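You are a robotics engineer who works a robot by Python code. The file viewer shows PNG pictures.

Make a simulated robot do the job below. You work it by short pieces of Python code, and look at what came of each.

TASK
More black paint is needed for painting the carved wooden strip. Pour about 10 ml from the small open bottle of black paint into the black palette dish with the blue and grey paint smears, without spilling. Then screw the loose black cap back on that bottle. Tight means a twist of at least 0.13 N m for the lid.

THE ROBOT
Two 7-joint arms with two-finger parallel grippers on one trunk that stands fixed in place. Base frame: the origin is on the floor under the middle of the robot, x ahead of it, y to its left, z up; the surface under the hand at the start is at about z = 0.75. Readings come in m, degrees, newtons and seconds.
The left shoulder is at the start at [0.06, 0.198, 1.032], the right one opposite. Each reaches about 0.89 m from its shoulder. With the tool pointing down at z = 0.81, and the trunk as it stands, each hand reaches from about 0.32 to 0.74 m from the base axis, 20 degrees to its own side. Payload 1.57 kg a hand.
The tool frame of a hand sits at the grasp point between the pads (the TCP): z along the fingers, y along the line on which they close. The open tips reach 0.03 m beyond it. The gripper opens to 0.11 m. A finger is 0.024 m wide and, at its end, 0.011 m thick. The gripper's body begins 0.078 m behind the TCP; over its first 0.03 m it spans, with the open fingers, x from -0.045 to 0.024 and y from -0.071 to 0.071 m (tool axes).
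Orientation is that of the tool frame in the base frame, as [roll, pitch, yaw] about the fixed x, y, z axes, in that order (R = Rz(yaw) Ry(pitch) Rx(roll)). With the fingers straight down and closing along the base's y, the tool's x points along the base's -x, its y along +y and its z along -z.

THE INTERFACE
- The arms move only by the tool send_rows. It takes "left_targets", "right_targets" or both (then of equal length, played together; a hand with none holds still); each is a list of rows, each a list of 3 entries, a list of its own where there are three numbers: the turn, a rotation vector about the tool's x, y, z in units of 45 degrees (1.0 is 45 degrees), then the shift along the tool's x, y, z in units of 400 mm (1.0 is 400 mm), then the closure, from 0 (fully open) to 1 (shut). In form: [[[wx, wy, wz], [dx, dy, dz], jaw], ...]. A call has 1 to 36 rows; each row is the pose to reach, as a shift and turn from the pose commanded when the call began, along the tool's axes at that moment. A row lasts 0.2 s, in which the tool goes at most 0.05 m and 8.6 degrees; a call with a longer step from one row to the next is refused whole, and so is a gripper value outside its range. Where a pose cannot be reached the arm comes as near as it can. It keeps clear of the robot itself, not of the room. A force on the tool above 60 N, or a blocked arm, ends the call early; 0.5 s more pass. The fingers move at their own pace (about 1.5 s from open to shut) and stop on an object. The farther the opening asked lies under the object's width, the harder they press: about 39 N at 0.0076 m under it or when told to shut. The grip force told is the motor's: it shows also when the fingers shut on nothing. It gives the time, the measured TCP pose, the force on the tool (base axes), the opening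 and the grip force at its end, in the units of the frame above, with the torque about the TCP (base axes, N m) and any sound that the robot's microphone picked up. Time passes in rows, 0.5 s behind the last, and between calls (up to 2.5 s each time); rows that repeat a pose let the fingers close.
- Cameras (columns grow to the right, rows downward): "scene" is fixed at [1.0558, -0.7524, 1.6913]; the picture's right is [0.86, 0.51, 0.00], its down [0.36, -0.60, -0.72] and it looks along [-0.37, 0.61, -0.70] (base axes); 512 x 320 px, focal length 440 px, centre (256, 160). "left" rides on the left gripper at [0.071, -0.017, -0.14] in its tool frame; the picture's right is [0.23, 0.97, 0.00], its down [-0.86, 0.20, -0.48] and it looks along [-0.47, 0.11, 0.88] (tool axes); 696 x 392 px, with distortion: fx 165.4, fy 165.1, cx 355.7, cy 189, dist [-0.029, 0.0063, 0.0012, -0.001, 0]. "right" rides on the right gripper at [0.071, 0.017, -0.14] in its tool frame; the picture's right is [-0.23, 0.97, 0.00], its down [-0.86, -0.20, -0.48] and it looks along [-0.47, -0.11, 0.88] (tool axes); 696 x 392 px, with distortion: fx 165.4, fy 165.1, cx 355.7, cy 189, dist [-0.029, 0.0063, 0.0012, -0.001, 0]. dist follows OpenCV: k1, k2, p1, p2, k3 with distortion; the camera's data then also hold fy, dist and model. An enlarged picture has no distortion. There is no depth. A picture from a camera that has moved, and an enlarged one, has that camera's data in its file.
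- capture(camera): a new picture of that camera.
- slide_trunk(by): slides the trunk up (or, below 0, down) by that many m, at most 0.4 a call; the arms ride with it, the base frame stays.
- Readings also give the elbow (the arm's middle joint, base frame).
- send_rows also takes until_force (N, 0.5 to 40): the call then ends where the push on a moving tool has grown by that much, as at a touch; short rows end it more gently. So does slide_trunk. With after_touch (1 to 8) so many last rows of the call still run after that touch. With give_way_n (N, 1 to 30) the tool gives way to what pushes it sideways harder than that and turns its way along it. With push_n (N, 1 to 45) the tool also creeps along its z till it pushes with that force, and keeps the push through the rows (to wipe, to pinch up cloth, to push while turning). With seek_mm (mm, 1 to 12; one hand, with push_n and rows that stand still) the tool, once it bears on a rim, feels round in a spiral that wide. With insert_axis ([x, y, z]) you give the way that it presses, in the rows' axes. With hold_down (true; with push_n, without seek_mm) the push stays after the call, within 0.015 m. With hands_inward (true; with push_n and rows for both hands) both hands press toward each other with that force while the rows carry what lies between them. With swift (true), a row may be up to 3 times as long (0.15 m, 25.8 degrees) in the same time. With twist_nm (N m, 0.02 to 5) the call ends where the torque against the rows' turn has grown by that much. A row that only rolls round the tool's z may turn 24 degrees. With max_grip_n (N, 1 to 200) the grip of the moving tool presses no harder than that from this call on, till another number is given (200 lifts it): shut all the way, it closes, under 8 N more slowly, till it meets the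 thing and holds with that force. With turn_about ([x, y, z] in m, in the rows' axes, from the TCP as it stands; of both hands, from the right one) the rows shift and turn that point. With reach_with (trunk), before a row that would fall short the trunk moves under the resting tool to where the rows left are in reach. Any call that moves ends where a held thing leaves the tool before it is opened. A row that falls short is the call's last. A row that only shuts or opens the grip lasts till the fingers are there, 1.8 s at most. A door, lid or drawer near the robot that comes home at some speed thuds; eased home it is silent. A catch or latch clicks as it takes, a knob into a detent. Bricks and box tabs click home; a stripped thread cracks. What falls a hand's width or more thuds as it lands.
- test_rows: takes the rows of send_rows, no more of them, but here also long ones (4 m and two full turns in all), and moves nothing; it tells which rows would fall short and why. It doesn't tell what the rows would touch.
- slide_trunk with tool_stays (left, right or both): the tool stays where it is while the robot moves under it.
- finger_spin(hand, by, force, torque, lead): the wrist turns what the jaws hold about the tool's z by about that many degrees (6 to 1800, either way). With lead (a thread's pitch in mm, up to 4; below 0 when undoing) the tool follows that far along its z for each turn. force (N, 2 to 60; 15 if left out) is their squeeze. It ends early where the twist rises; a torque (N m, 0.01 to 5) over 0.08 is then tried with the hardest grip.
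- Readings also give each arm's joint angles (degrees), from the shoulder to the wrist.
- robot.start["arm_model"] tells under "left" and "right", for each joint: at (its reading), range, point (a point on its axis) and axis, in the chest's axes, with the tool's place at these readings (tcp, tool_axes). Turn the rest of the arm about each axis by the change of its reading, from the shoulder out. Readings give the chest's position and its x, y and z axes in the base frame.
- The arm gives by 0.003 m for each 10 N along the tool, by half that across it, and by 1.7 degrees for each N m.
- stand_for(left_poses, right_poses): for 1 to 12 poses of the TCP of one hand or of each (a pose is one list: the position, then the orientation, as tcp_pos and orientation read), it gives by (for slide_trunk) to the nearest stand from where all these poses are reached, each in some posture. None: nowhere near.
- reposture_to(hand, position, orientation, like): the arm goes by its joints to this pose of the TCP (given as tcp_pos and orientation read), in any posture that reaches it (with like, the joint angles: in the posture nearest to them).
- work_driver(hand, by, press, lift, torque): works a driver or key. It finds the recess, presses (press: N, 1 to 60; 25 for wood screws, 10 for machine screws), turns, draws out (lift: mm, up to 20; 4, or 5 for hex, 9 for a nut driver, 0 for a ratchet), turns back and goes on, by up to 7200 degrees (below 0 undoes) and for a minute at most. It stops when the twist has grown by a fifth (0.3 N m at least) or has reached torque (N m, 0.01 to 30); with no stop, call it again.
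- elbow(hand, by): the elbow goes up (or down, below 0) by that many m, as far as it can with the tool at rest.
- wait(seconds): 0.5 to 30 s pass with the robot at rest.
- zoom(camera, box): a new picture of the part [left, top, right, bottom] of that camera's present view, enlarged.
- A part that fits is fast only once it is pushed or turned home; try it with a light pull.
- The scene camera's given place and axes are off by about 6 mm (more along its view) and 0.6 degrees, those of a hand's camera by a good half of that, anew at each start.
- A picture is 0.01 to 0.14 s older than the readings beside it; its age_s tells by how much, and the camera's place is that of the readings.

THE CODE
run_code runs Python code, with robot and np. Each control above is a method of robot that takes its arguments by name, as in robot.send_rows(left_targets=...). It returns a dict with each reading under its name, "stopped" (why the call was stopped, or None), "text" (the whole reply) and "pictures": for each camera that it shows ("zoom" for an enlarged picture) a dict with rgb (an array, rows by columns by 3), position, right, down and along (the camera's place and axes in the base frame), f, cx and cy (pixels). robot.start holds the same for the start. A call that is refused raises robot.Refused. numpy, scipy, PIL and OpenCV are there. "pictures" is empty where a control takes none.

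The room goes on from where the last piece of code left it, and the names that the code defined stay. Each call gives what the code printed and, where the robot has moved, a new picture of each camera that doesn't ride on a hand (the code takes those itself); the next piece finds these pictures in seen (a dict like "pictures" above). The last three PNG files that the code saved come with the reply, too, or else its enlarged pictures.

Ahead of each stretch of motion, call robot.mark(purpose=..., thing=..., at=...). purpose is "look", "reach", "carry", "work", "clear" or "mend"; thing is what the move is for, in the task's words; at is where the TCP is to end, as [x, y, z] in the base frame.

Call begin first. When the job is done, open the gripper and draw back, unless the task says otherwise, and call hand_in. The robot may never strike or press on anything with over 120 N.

Request:
begin()

```text
The code runs in /workdir/runs/start0.
t: 0.0
left_tcp_pos: [0.549, 0.1976, 0.9996]
left_orientation: [180.0, -0.1, -179.9]
left_wrist_force: [-0.4, -0.6, 0.1]
left_wrist_torque: [-0.02, -0.01, 0.0]
left_finger_gap: 0.1105
left_grasp_force: 0.0
left_joint angles: [-29.0, 26.9, -28.3, 82.7, -7.9, 74.5, 5.5]
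left_elbow: [0.2149, 0.227, 1.2988]
right_tcp_pos: [0.5535, -0.158, 1.0325]
right_orientation: [180.0, -0.1, -180.0]
right_wrist_force: [0.1, -0.3, -0.4]
right_wrist_torque: [0.04, 0.02, 0.02]
right_finger_gap: 0.11
right_grasp_force: 0.1
right_joint angles: [-23.9, 27.4, -14.2, 76.7, -13.4, 80.7, 13.6]
right_elbow: [0.2241, -0.2296, 1.2948]
trunk travel left (down, up): [-0.48, 0.11]
chest position: [0.0027, 0.0005, 1.0325]
chest axes: [[1.0, 0.0, -0.002], [0.0, 1.0, -0.0001], [0.002, 0.0001, 1.0]]
at 0 s; pictures: scene
```

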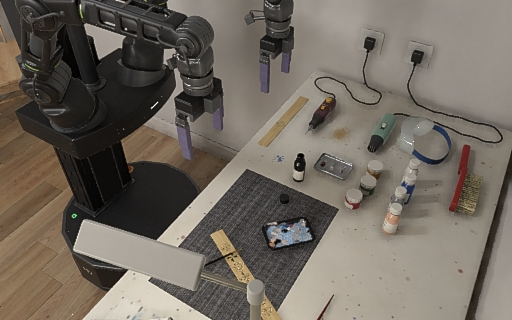

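```python
from PIL import Image
import json
print(robot.start.keys())
print(robot.start["arm_model"])
def save(p,name,scale=1):
    im=Image.fromarray(np.asarray(p['rgb']).astype(np.uint8))
    if scale!=1: im=im.resize((int(im.width*scale),int(im.height*scale)),Image.LANCZOS)
    im.save(name)
z=robot.zoom(camera="scene",box=[240,135,370,265])
print(z['text'])
p=z['pictures']['zoom']; print({k:v for k,v in p.items() if k!='rgb'}, p['rgb'].shape)
save(p,'z.png')
L=robot.capture(camera='left')['pictures']['left']; R_=robot.capture(camera='right')['pictures']['right']
print({k:v for k,v in L.items() if k!='rgb'})
save(L,'l.png',2);save(R_,'r.png',2)
```

```text
dict_keys(['stopped', 'text', 't', 'left_tcp_pos', 'left_orientation', 'left_wrist_force', 'left_wrist_torque', 'left_finger_gap', 'left_grasp_force', 'left_joint angles', 'left_elbow', 'right_tcp_pos', 'right_orientation', 'right_wrist_force', 'right_wrist_torque', 'right_finger_gap', 'right_grasp_force', 'right_joint angles', 'right_elbow', 'trunk travel left (down, up)', 'chest position', 'chest axes', 'pictures', 'arm_model'])
{'left': {'at': [-29.04, 26.94, -28.25, 82.67, -7.93, 74.46, 5.52], 'range': [[-129.0, 129.0], [-84.0, 118.0], [-147.0, 147.0], [2.0, 147.0], [-164.0, 164.0], [-81.0, 81.0], [-172.0, 172.0]], 'point': [[0.0582, 0.1434, -0.1502], [0.0579, 0.1984, 0.0004], [0.0944, 0.2075, 0.0848], [0.2125, 0.225, 0.2679], [0.3253, 0.2191, 0.274], [0.5439, 0.198, 0.2137], [0.5442, 0.1981, 0.1437]], 'axis': [[-0.0019, 0.3428, 0.9394], [0.486, 0.8213, -0.2988], [-0.3943, -0.099, -0.9136], [0.0589, 0.9894, -0.1327], [-0.9599, 0.0926, 0.2647], [0.0961, 0.9954, 0.0004], [-0.0035, -0.0001, 1.0]], 'slides': [False, False, False, False, False, False, False], 'tcp': [0.5448, 0.1981, -0.0293], 'tool_axes': [[-1.0, -0.0001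, -0.0035], [-0.0001, 1.0, 0.0001], [0.0035, 0.0001, -1.0]]}, 'right': {'at': [-23.9, 27.38, -14.21, 76.73, -13.37, 80.72, 13.63], 'range': [[-129.0, 129.0], [-84.0, 118.0], [-147.0, 147.0], [2.0, 147.0], [-164.0, 164.0], [-81.0, 81.0], [-172.0, 172.0]], 'point': [[0.0582, -0.1435, -0.1502], [0.0579, -0.1985, 0.0003], [0.0966, -0.2105, 0.0834], [0.2189, -0.2286, 0.2637], [0.3291, -0.2105, 0.2814], [0.5477, -0.1575, 0.2454], [0.5479, -0.1574, 0.1754]], 'axis': [[0.0019, 0.343, -0.9394], [-0.4058, 0.8588, 0.3127], [0.4186, -0.1295, 0.8989], [-0.1939, 0.9542, 0.2278], [0.9596, 0.2327, -0.1581], [-0.2358, 0.9718, -0.0005], [0.0032, 0.0003, -1.0]], 'slides': [False, False, False, False, False, False, False], 'tcp': [0.5485, -0.1574, 0.0024], 'tool_axes': [[-1.0, 0.0, -0.0032], [0.0, 1.0, 0.0003], [0.0032, 0.0003, -1.0]]}}
2.46 times; it has an f, cx and cy of its own
{'position': array([ 1.0558, -0.7524,  1.6913]), 'right': array([0.8573, 0.5149, 0.    ]), 'down': array([ 0.3594, -0.5984, -0.7161]), 'along': array([-0.3687,  0.6139, -0.698 ]), 'f': 1082.1, 'cx': 135.4, 'cy': 61.5, 'age_s': 0.103} (320, 512, 3)
{'position': array([0.4783, 0.1813, 1.1405]), 'right': array([-0.2278,  0.9737,  0.001 ]), 'down': array([0.8555, 0.1996, 0.4777]), 'along': array([ 0.4649,  0.1097, -0.8785]), 'f': 165.4, 'cx': 355.7, 'cy': 189.0, 'fy': 165.1, 'dist': array([-0.029 ,  0.0063,  0.0012, -0.001 ,  0.    ]), 'model': 'radial', 'age_s': 0.109}
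at 0 s; pictures: z.png, l.png, r.png
```

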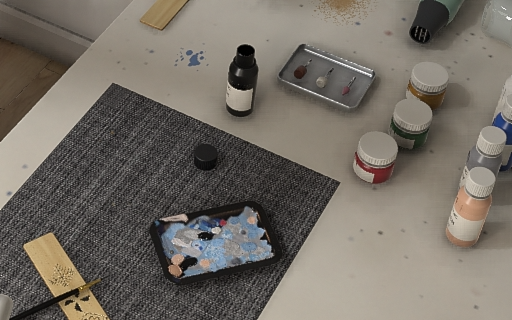

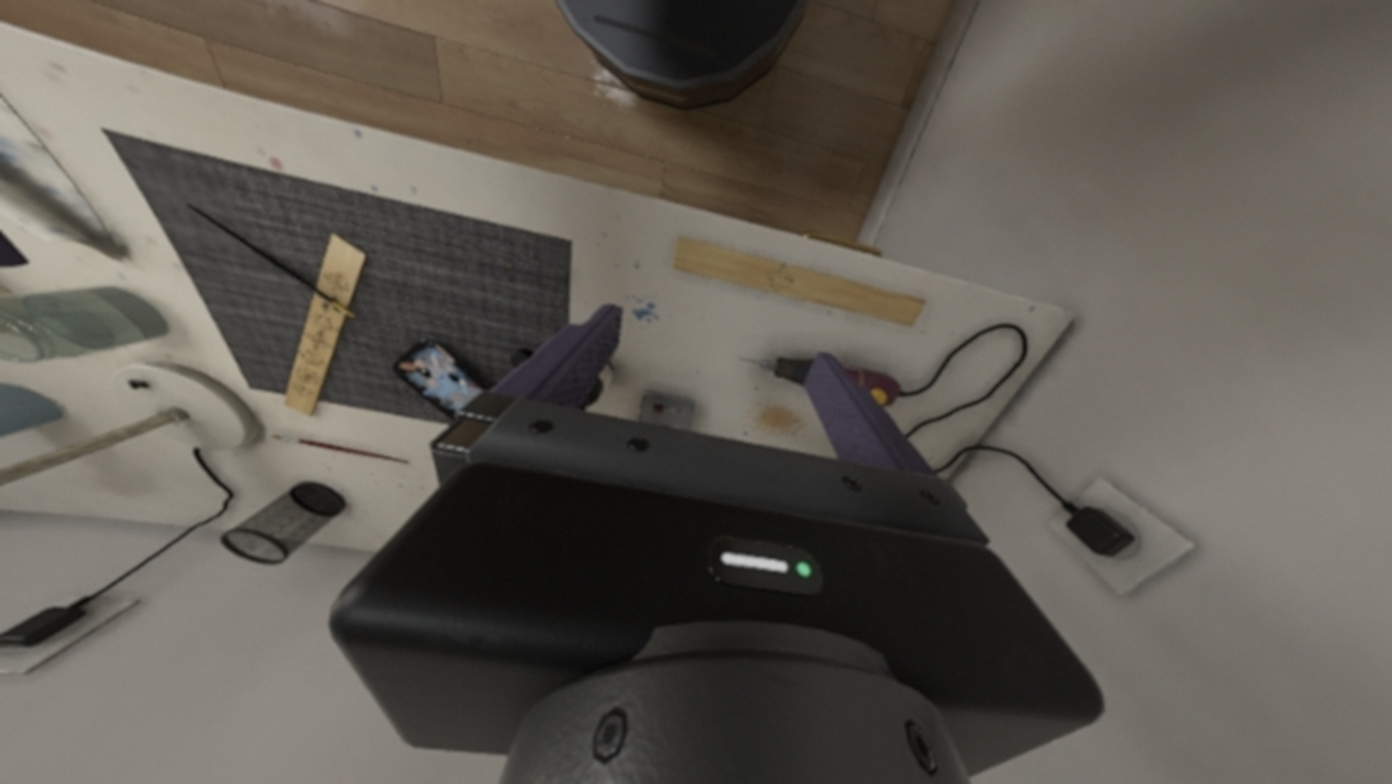

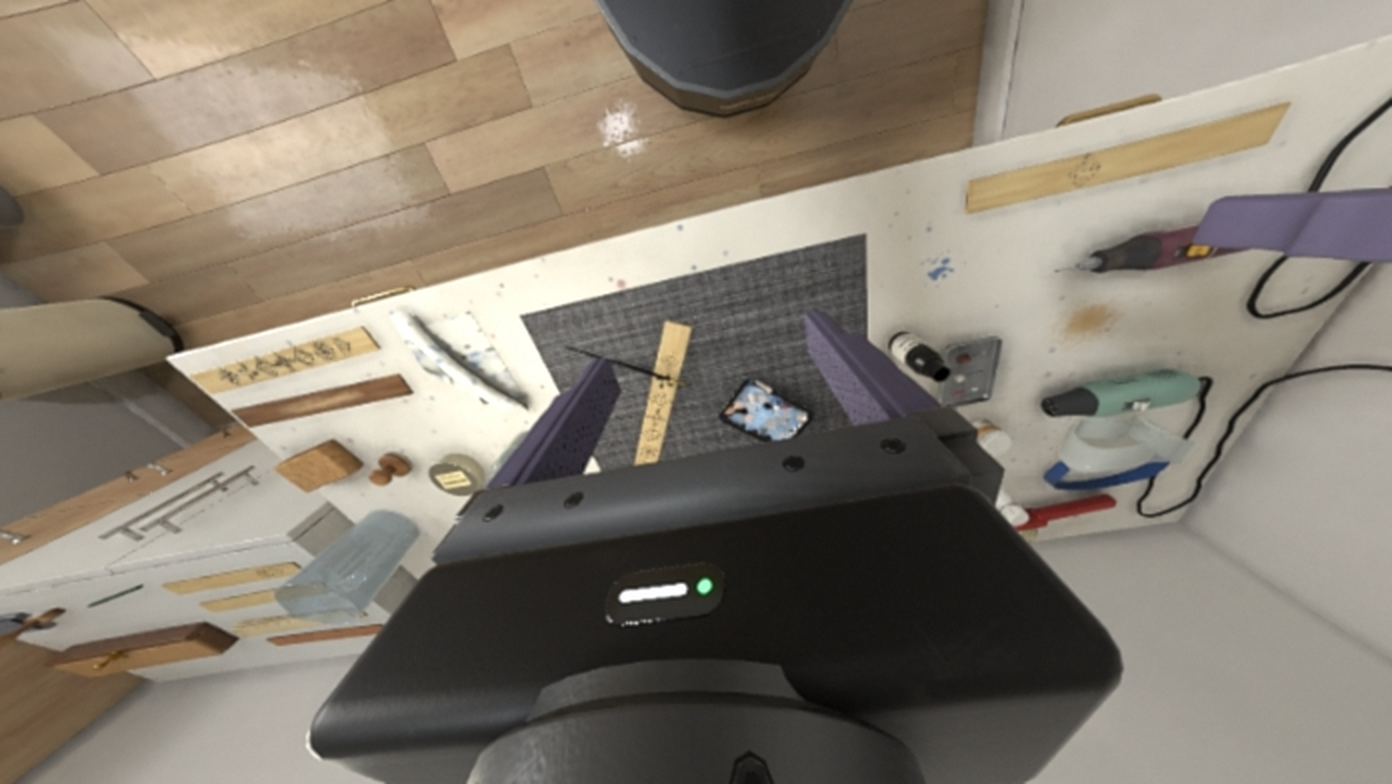

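```python
def zoom(cam,box,name=None,scale=2):
    p=robot.zoom(camera=cam,box=box)['pictures']['zoom']
    if name: save(p,name,scale)
    return p
def ray(p,u,v):
    x=(u-p['cx'])/p['f']; y=(v-p['cy'])/p.get('fy',p['f'])
    if 'dist' in p and p['dist'] is not None:
        import cv2
        K=np.array([[p['f'],0,p['cx']],[0,p['fy'],p['cy']],[0,0,1]])
        x,y=cv2.undistortPoints(np.array([[[u,v]]],float),K,np.array(p['dist']))[0,0]
    d=np.array(p['right'])*x+np.array(p['down'])*y+np.array(p['along'])
    return np.array(p['position']),d/np.linalg.norm(d)
def onz(p,u,v,z):
    o,d=ray(p,u,v); return o+d*(z-o[2])/d[2]
def proj(p,P):
    q=np.array(P)-p['position']; x=q@p['right']/(q@p['along']); y=q@p['down']/(q@p['along'])
    if 'dist' in p and p['dist'] is not None:
        k1,k2,p1,p2,k3=p['dist']; r2=x*x+y*y; s=1+k1*r2+k2*r2*r2
        x,y=x*s+2*p1*x*y+p2*(r2+2*x*x), y*s+p1*(r2+2*y*y)+2*p2*x*y
    return np.array([p['cx']+p['f']*x,p['cy']+p.get('fy',p['f'])*y])
def tri(rays):
    A=np.zeros((3,3));b=np.zeros(3)
    for o,d in rays:
        M=np.eye(3)-np.outer(d,d);A+=M;b+=M@o
    P=np.linalg.solve(A,b)
    return P,[np.linalg.norm(np.cross(P-o,d)) for o,d in rays]
def meta(p): return {k:v for k,v in p.items() if k!='rgb'}
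zb=zoom('scene',[267,147,331,187],'zb.png'); print(meta(zb))
zd=zoom('scene',[240,188,344,253],'zd.png'); print(meta(zd))
zr=zoom('right',[420,152,510,203],'zr.png'); print(meta(zr),zr['rgb'].shape)
```

```text
{'position': array([ 1.0558, -0.7524,  1.6913]), 'right': array([0.8573, 0.5149, 0.    ]), 'down': array([ 0.3594, -0.5984, -0.7161]), 'along': array([-0.3687,  0.6139, -0.698 ]), 'f': 3516.8, 'cx': -88.0, 'cy': 104.0, 'age_s': 0.103}
{'position': array([ 1.0558, -0.7524,  1.6913]), 'right': array([0.8573, 0.5149, 0.    ]), 'down': array([ 0.3594, -0.5984, -0.7161]), 'along': array([-0.3687,  0.6139, -0.698 ]), 'f': 2164.2, 'cx': 78.8, 'cy': -137.8, 'age_s': 0.103}
{'position': array([ 0.4816, -0.1395,  1.1723]), 'right': array([ 2.271e-01,  9.739e-01, -2.000e-04]), 'down': array([ 0.8556, -0.1994,  0.4777]), 'along': array([ 0.4652, -0.1087, -0.8785]), 'f': 1228.0, 'cx': -480.2, 'cy': 283.6, 'age_s': 0.106} (390, 696, 3)
at 0 s; pictures: zb.png, zd.png, zr.png
```

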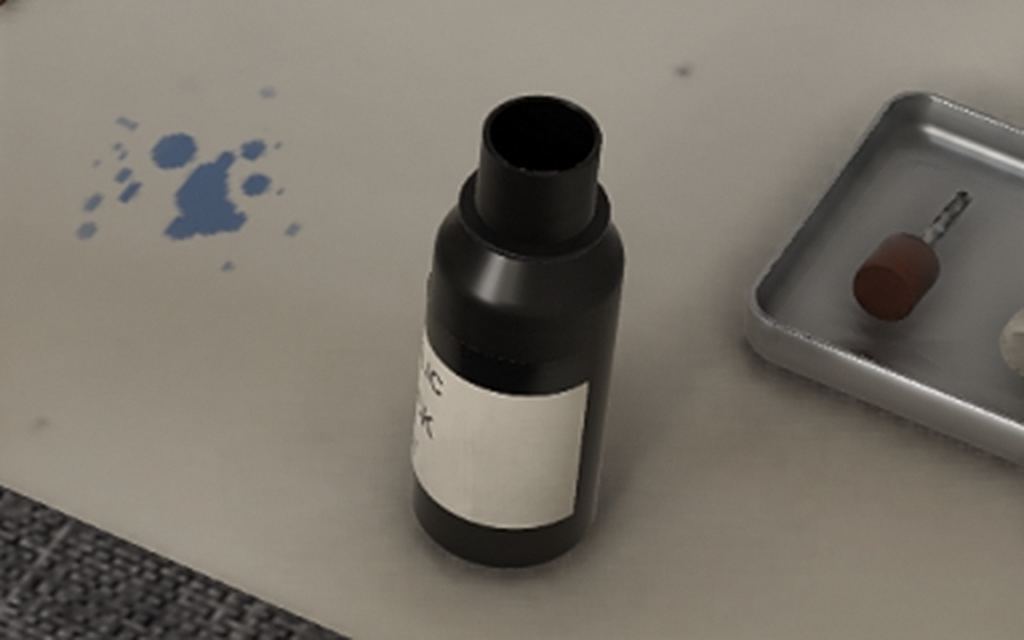

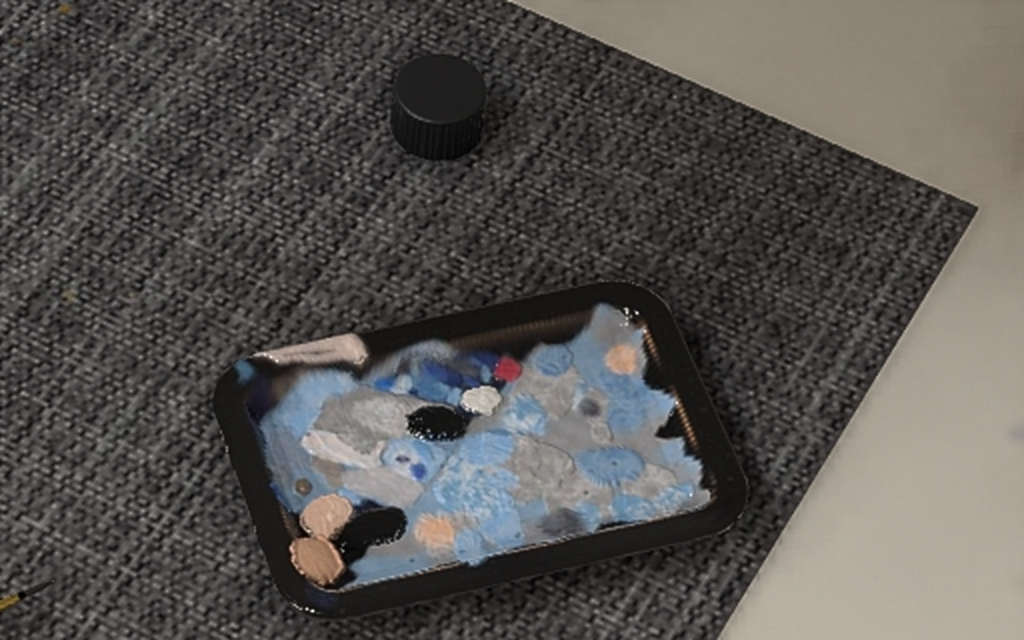

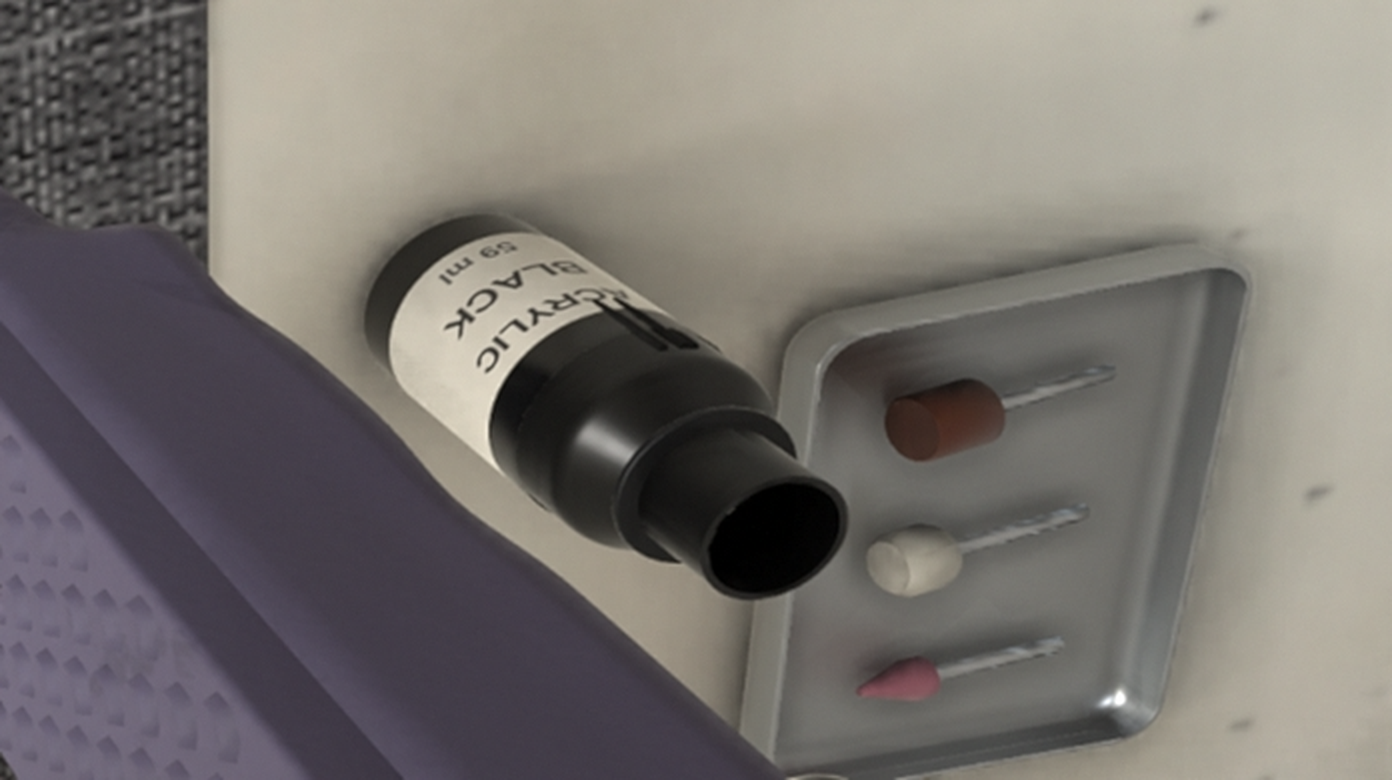

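```python
mouth,e=tri([ray(zb,542/2,134/2),ray(zr,775/2,538/2)]);print(mouth,e)
for a,b in [((888,291),(912,430)),((963,195),(1112,374))]:
    print(tri([ray(zb,a[0]/2,a[1]/2),ray(zr,b[0]/2,b[1]/2)]))
print('base',onz(zb,507/2,503/2,0.75))
def gam(p,name,g=0.45,scale=2):
    a=(np.asarray(p['rgb'])/255.)**g*255
    save({'rgb':a},name,scale)
gam(zb,'zb.png');gam(zr,'zr.png')
zr2=zoom('right',[340,170,430,225],'zr2.png');print(meta(zr2))
```

```text
[0.70713539 0.07279816 0.84669946] [np.float64(0.0016591252665317878), np.float64(0.0016591252665319478)]
(array([0.74731883, 0.14971156, 0.76318419]), [np.float64(0.0018546212647593196), np.float64(0.001854621264759356)])
(array([0.74674335, 0.18690563, 0.75787116]), [np.float64(0.002563591340962842), np.float64(0.0025635913409627537)])
base [0.70621945 0.07352815 0.75      ]
{'position': array([ 0.4816, -0.1395,  1.1723]), 'right': array([ 2.271e-01,  9.739e-01, -2.000e-04]), 'down': array([ 0.8556, -0.1994,  0.4777]), 'along': array([ 0.4652, -0.1087, -0.8785]), 'f': 1161.1, 'cx': 140.1, 'cy': 134.8, 'age_s': 0.106}
at 0 s; pictures: zb.png, zr.png, zr2.png
```

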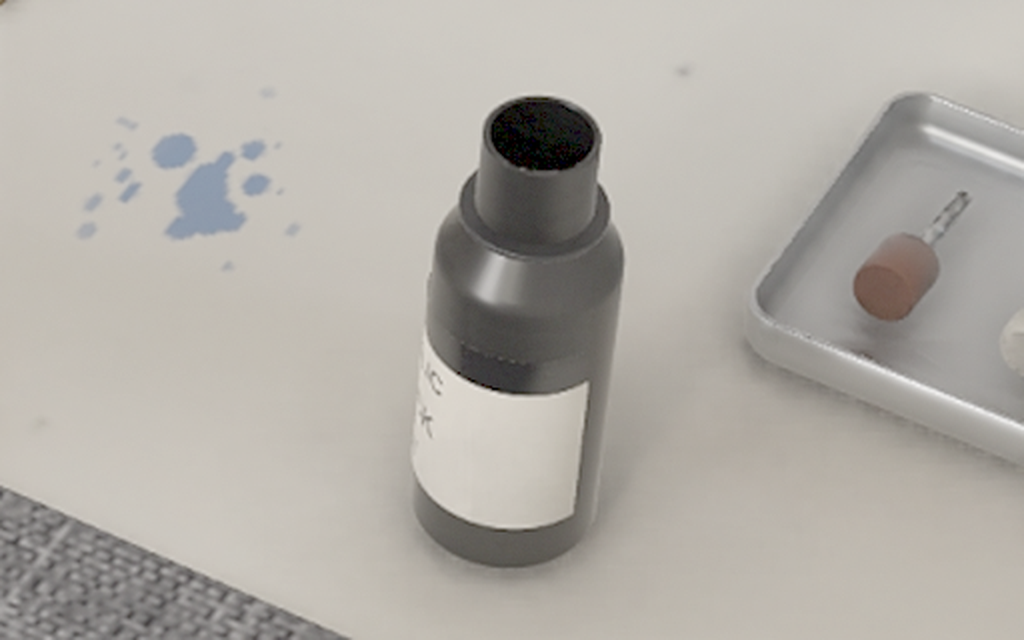

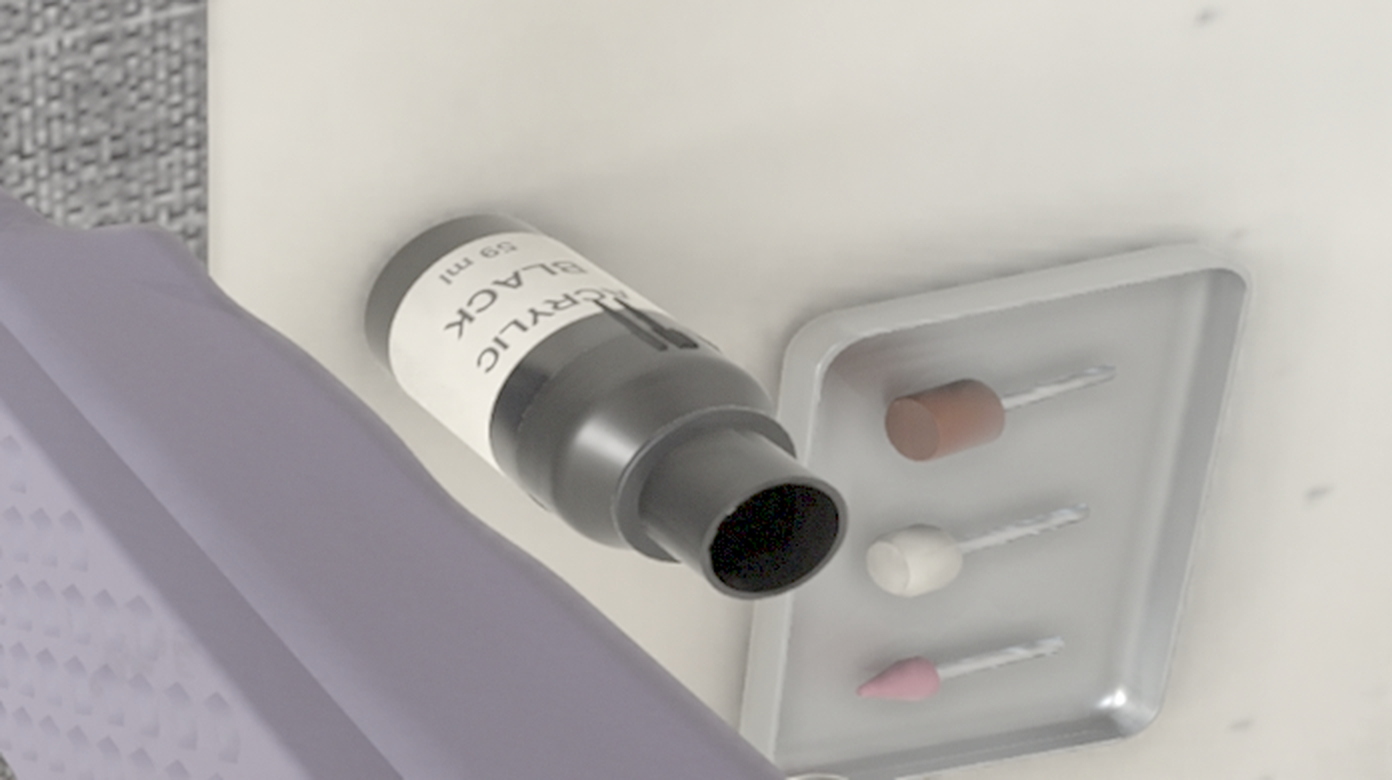

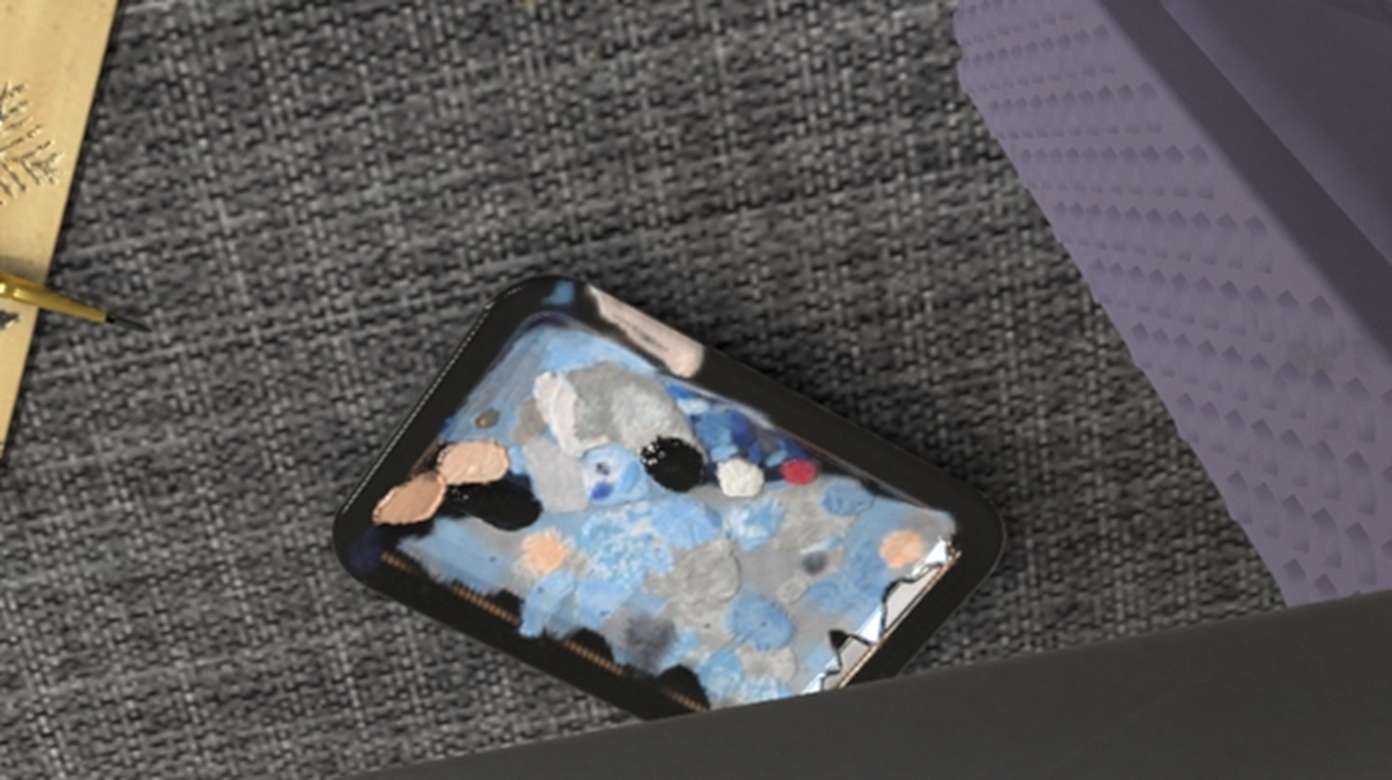

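```python
pairs={'red':((508,369),(798,471)),'white':((481,400),(740,478)),'peachR':((623,359),(901,548)),'peachL':((436,531),(544,552)),'dot':((304,486),(487,418)),'greydot':((590,406),(815,561)),'rimblue':((245,371),(560,292)),'bluedot':((418,470),(599,489))}
for k,(a,b) in pairs.items():
    P,e=tri([ray(zd,a[0]/2,a[1]/2),ray(zr2,b[0]/2,b[1]/2)]);print(k,P.round(4),np.round(e,4))
for uv in [(208,372),(650,272),(762,520),(296,626)]:
    print('dish corner',onz(zd,uv[0]/2,uv[1]/2,0.765).round(4))
print('cap top',[onz(zd,440/2,88/2,z).round(4) for z in (0.765,0.77)], 'cap base',onz(zd,437/2,125/2,0.752))
print('cap dia',np.linalg.norm(onz(zd,393/2,88/2,.768)-onz(zd,487/2,88/2,.768)))
print('neck dia',np.linalg.norm(onz(zb,482/2,134/2,.847)-onz(zb,602/2,134/2,.847)))
print('body dia',np.linalg.norm(onz(zb,432/2,260/2,.815)-onz(zb,624/2,268/2,.815)))
S=robot.start['pictures']['scene']
for k,(u,v,z) in {'tray1':(314,166,.76),'tray2':(323,152,.76),'tray3':(354,164,.76),'tray4':(346,181,.76),'redjar':(354,195,.795),'greenjar':(368,181,.795),'ochre':(375,166,.795),'peach':(396,208,.85),'strip':(222,231,.75),'strip_l1':(263,145,.75),'strip_l2':(304,98,.75),'dremel tip':(305,138,.76),'dremel':(330,98,.77),'edge1':(222,172,.75),'edge2':(318,68,.75),'matc':(247,169,.75),'matc2':(339,209,.75)}.items():
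    print(k,onz(S,u,v,z).round(3))
save(S,'s.png',3)
r=robot.wait(seconds=5);print(r['text'])
```

```text
red [ 0.7716 -0.0954  0.7597] [0.0011 0.0011]
white [ 0.7703 -0.1079  0.7597] [0.0014 0.0014]
peachR [ 0.7965 -0.0763  0.7596] [0.0012 0.0012]
peachL [ 0.78   -0.1515  0.7599] [0.001 0.001]
dot [ 0.7437 -0.157   0.7599] [0.0008 0.0008]
greydot [ 0.7959 -0.0948  0.7594] [0.0011 0.0011]
rimblue [ 0.7139 -0.1369  0.7661] [0.0007 0.0007]
bluedot [ 0.7667 -0.1371  0.7598] [0.0008 0.0008]
dish corner [ 0.705  -0.1422  0.765 ]
dish corner [ 0.7907 -0.0514  0.765 ]
dish corner [ 0.8516 -0.1095  0.765 ]
dish corner [ 0.7645 -0.1994  0.765 ]
cap top [array([ 0.7106, -0.0227,  0.765 ]), array([ 0.7124, -0.0267,  0.77  ])] cap base [ 0.71155797 -0.02513054  0.752     ]
cap dia 0.02644867644970072
neck dia 0.02086299317343613
body dia 0.033909841319741056
tray1 [0.726 0.134 0.76 ]
tray2 [0.723 0.204 0.76 ]
tray3 [0.825 0.204 0.76 ]
tray4 [0.832 0.126 0.76 ]
redjar [0.879 0.056 0.795]
greenjar [0.893 0.125 0.795]
ochre [0.889 0.191 0.795]
peach [0.995 0.02  0.85 ]
strip [ 0.62 -0.2   0.75]
strip_l1 [0.542 0.146 0.75 ]
strip_l2 [0.542 0.437 0.75 ]
dremel tip [0.646 0.234 0.76 ]
dremel [0.631 0.459 0.77 ]
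edge1 [ 0.498 -0.021  0.75 ]
edge2 [0.501 0.642 0.75 ]
matc [0.555 0.028 0.75 ]
matc2 [0.854 0.027 0.75 ]
t: 5.0
left_tcp_pos: [0.5492, 0.1971, 0.9998]
left_orientation: [180.0, -0.2, -179.9]
left_wrist_force: [-0.4, 0.2, 0.5]
left_mean force: [0.0, -0.11, 0.05]
left_wrist_torque: [0.02, 0.03, -0.01]
left_finger_gap: 0.1105
left_grasp_force: 0.1
left_joint angles: [-29.0, 27.0, -28.2, 82.5, -7.9, 74.6, 5.5]
left_elbow: [0.2155, 0.2249, 1.2978]
right_tcp_pos: [0.5532, -0.1575, 1.0328]
right_orientation: [180.0, -0.2, -180.0]
right_wrist_force: [0.5, 0.9, 0.0]
right_mean force: [-0.08, 0.06, 0.01]
right_wrist_torque: [-0.02, 0.01, 0.0]
right_finger_gap: 0.11
right_grasp_force: 0.0
right_joint angles: [-23.9, 27.4, -14.2, 76.7, -13.4, 80.8, 13.7]
right_elbow: [0.2203, -0.2288, 1.2948]
trunk travel left (down, up): [-0.48, 0.11]
chest position: [0.0027, 0.0005, 1.0325]
chest axes: [[1.0, 0.0, -0.002], [0.0, 1.0, -0.0001], [0.002, 0.0001, 1.0]]
at 5 s; pictures: scene, s.png
```

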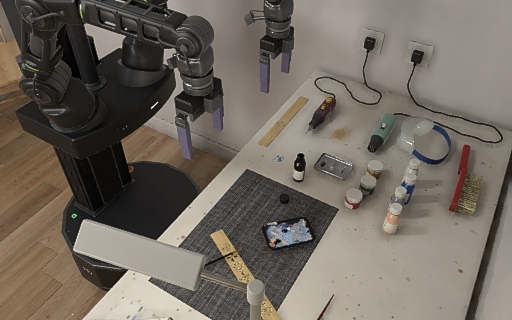

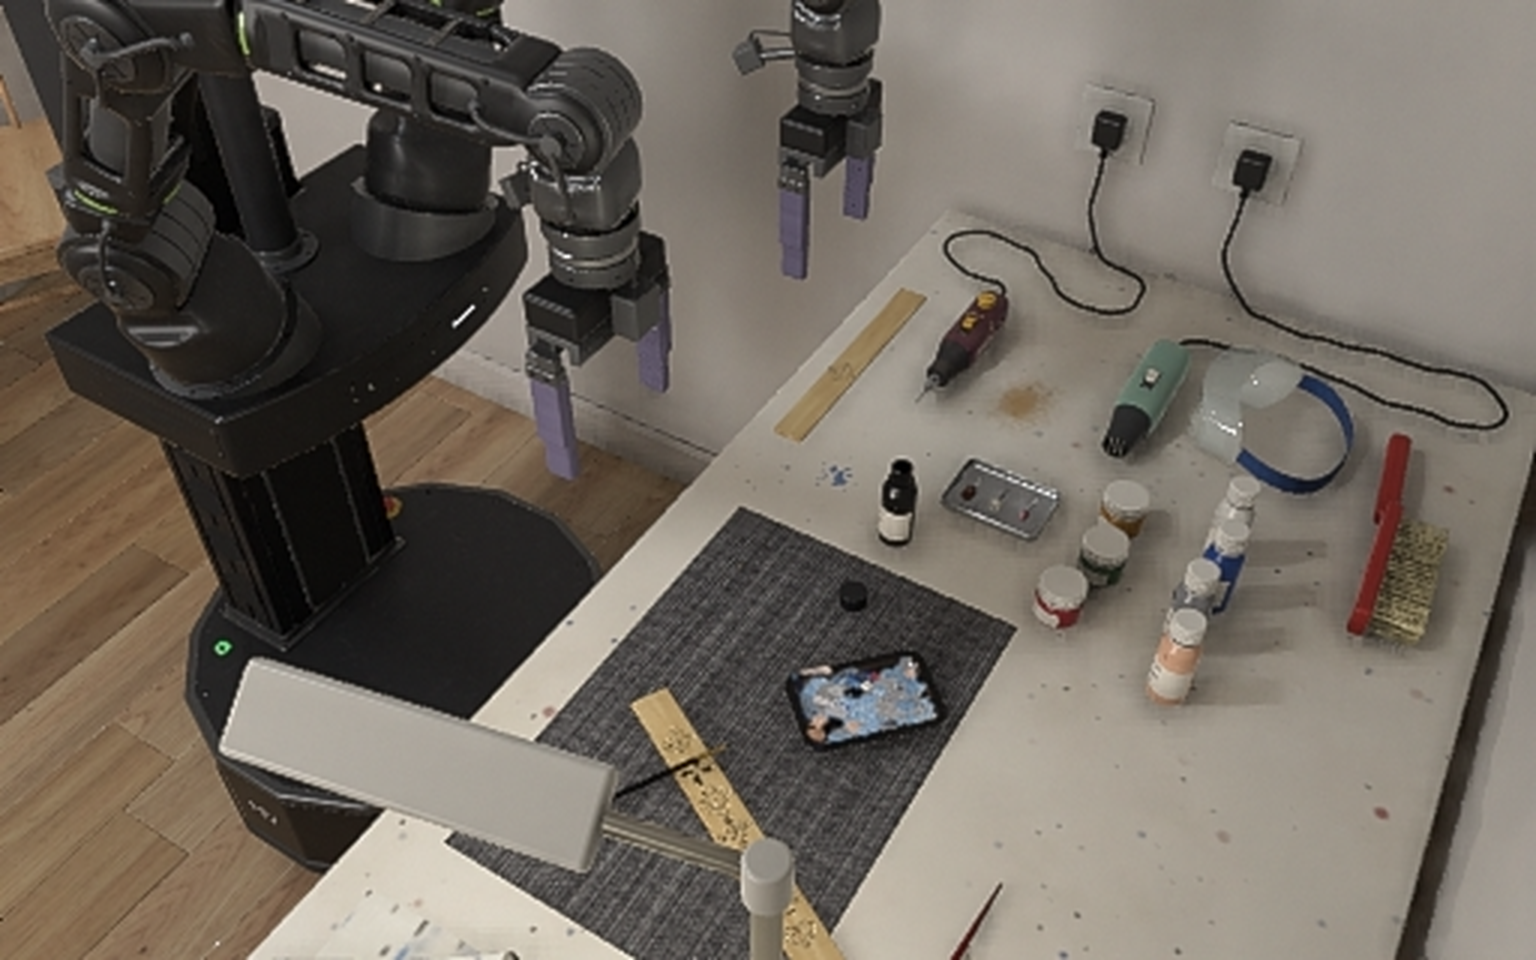

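```python
import time, cv2
print(r['left_mean force'], r['left_tcp_pos'])
from scipy.spatial.transform import Rotation as Rot, Slerp
def pose(r,h):
    return np.array(r[h+'_tcp_pos'],float),Rot.from_euler('xyz',r[h+'_orientation'],degrees=True).as_matrix()
def tiles(cam,region,nx,ny):
    l,t,rr,b=region; out=[]
    for i in range(nx):
        for j in range(ny):
            box=[l+(rr-l)*i/nx,t+(b-t)*j/ny,l+(rr-l)*(i+1)/nx,t+(b-t)*(j+1)/ny]
            out.append(zoom(cam,[int(round(x)) for x in box]))
    return out
t0=time.time()
views={}
views['S0']=dict(cam='scene',tiles=tiles('scene',[150,80,470,320],3,3),r=r)
views['R0']=dict(cam='right',tiles=tiles('right',[240,70,600,240],3,3),r=r)
views['L0']=dict(cam='left',tiles=tiles('left',[100,60,460,230],3,3),r=r)
print(time.time()-t0)
r0=r
g1=zoom('scene',[160,95,272,165],'g1.png'); g2=zoom('scene',[215,0,335,100],'g2.png')
g3=zoom('left',[250,130,450,230],'g3.png')
print(meta(g1),meta(g2),meta(g3))
```

```text
[0.0, -0.11, 0.05] [0.5492, 0.1971, 0.9998]
17.28538727760315
{'position': array([ 1.0558, -0.7524,  1.6913]), 'right': array([0.8573, 0.5149, 0.    ]), 'down': array([ 0.3594, -0.5984, -0.7161]), 'along': array([-0.3687,  0.6139, -0.698 ]), 'f': 2009.6, 'cx': 438.9, 'cy': 297.1, 'age_s': 0.104} {'position': array([ 1.0558, -0.7524,  1.6913]), 'right': array([0.8573, 0.5149, 0.    ]), 'down': array([ 0.3594, -0.5984, -0.7161]), 'along': array([-0.3687,  0.6139, -0.698 ]), 'f': 1406.7, 'cx': 195.2, 'cy': 512.0, 'age_s': 0.104} {'position': array([0.4786, 0.1809, 1.1408]), 'right': array([-0.2278,  0.9737,  0.0012]), 'down': array([0.8561, 0.1996, 0.4767]), 'along': array([ 0.464 ,  0.1096, -0.879 ]), 'f': 567.7, 'cx': 367.4, 'cy': 226.6, 'age_s': 0.11}
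at 5 s; pictures: g1.png, g2.png, g3.png
```

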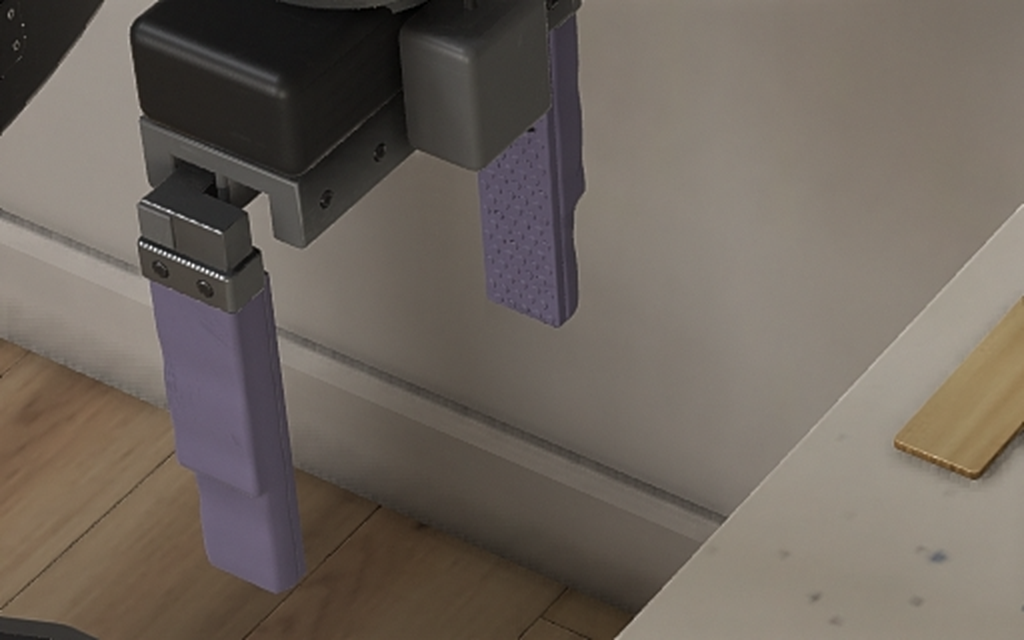

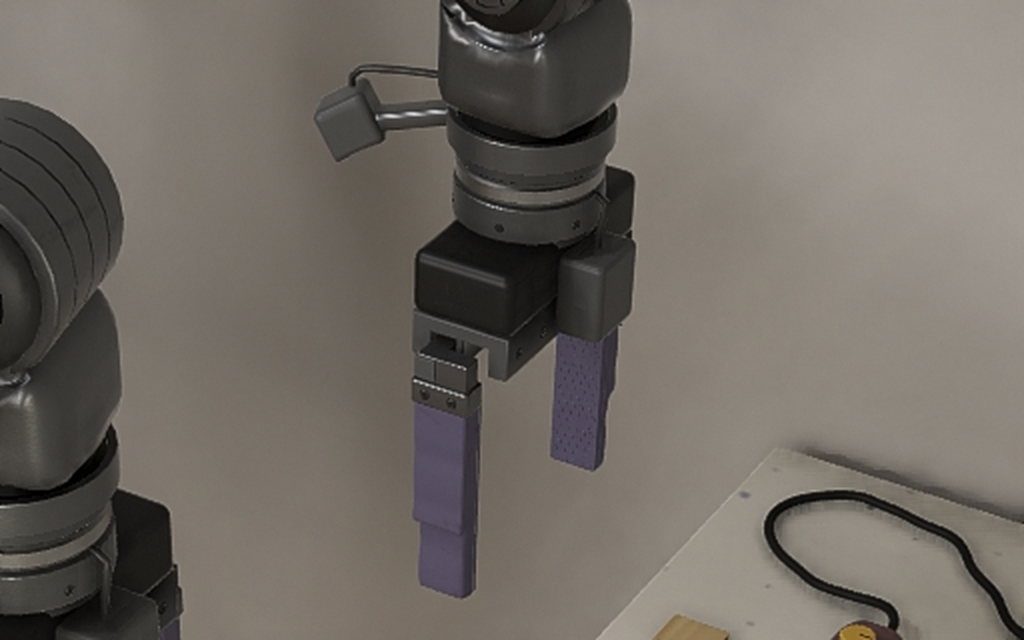

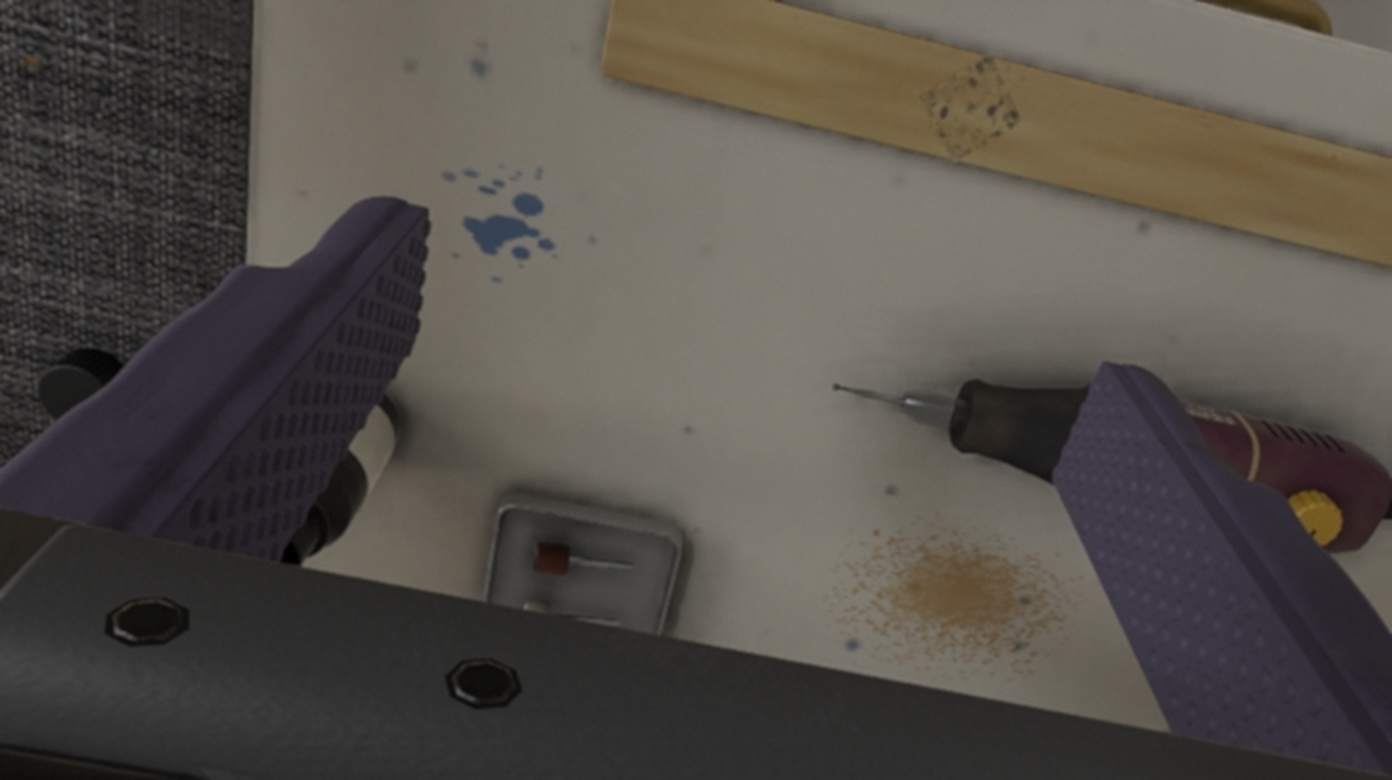

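```python
X0,X1,Y0,Y1,RES=0.48,0.95,-0.45,0.45,0.0005
gx,gy=np.meshgrid(np.arange(X0,X1,RES),np.arange(Y0,Y1,RES),indexing='ij')
def camR(p):
    M=np.stack([p['right'],p['down'],p['along']],1); U,_,Vt=np.linalg.svd(M); return U@Vt
CAL={'scene':np.zeros(6),'left':np.zeros(6),'right':np.zeros(6)}
def campose(p,cam,cal=None):
    c=(cal or CAL)[cam]; Rm=camR(p)
    return np.array(p['position'])+Rm@c[:3], Rm@Rot.from_rotvec(c[3:]).as_matrix()
def ortho(v,z=0.752):
    out=np.zeros(gx.shape+(3,),np.uint8); m=np.zeros(gx.shape,bool)
    P=np.stack([gx,gy,np.full_like(gx,z)],-1)
    for p in v['tiles']:
        o,Rm=campose(p,v['cam']); q=(P-o)@Rm
        u=p['cx']+p['f']*q[...,0]/q[...,2]-0.5; w=p['cy']+p['f']*q[...,1]/q[...,2]-0.5
        H,W=p['rgb'].shape[:2]
        ok=(u>=0)&(u<=W-1)&(w>=0)&(w<=H-1)&(q[...,2]>0)
        im=cv2.remap(np.asarray(p['rgb']).astype(np.uint8),u.astype(np.float32),w.astype(np.float32),cv2.INTER_LINEAR)
        out[ok]=im[ok]; m|=ok
    return out,m
for k in views:
    o,m=ortho(views[k]); save({'rgb':o},k+'.png',0.8)
```

```text
at 5 s; pictures: S0.png, R0.png, L0.png
```

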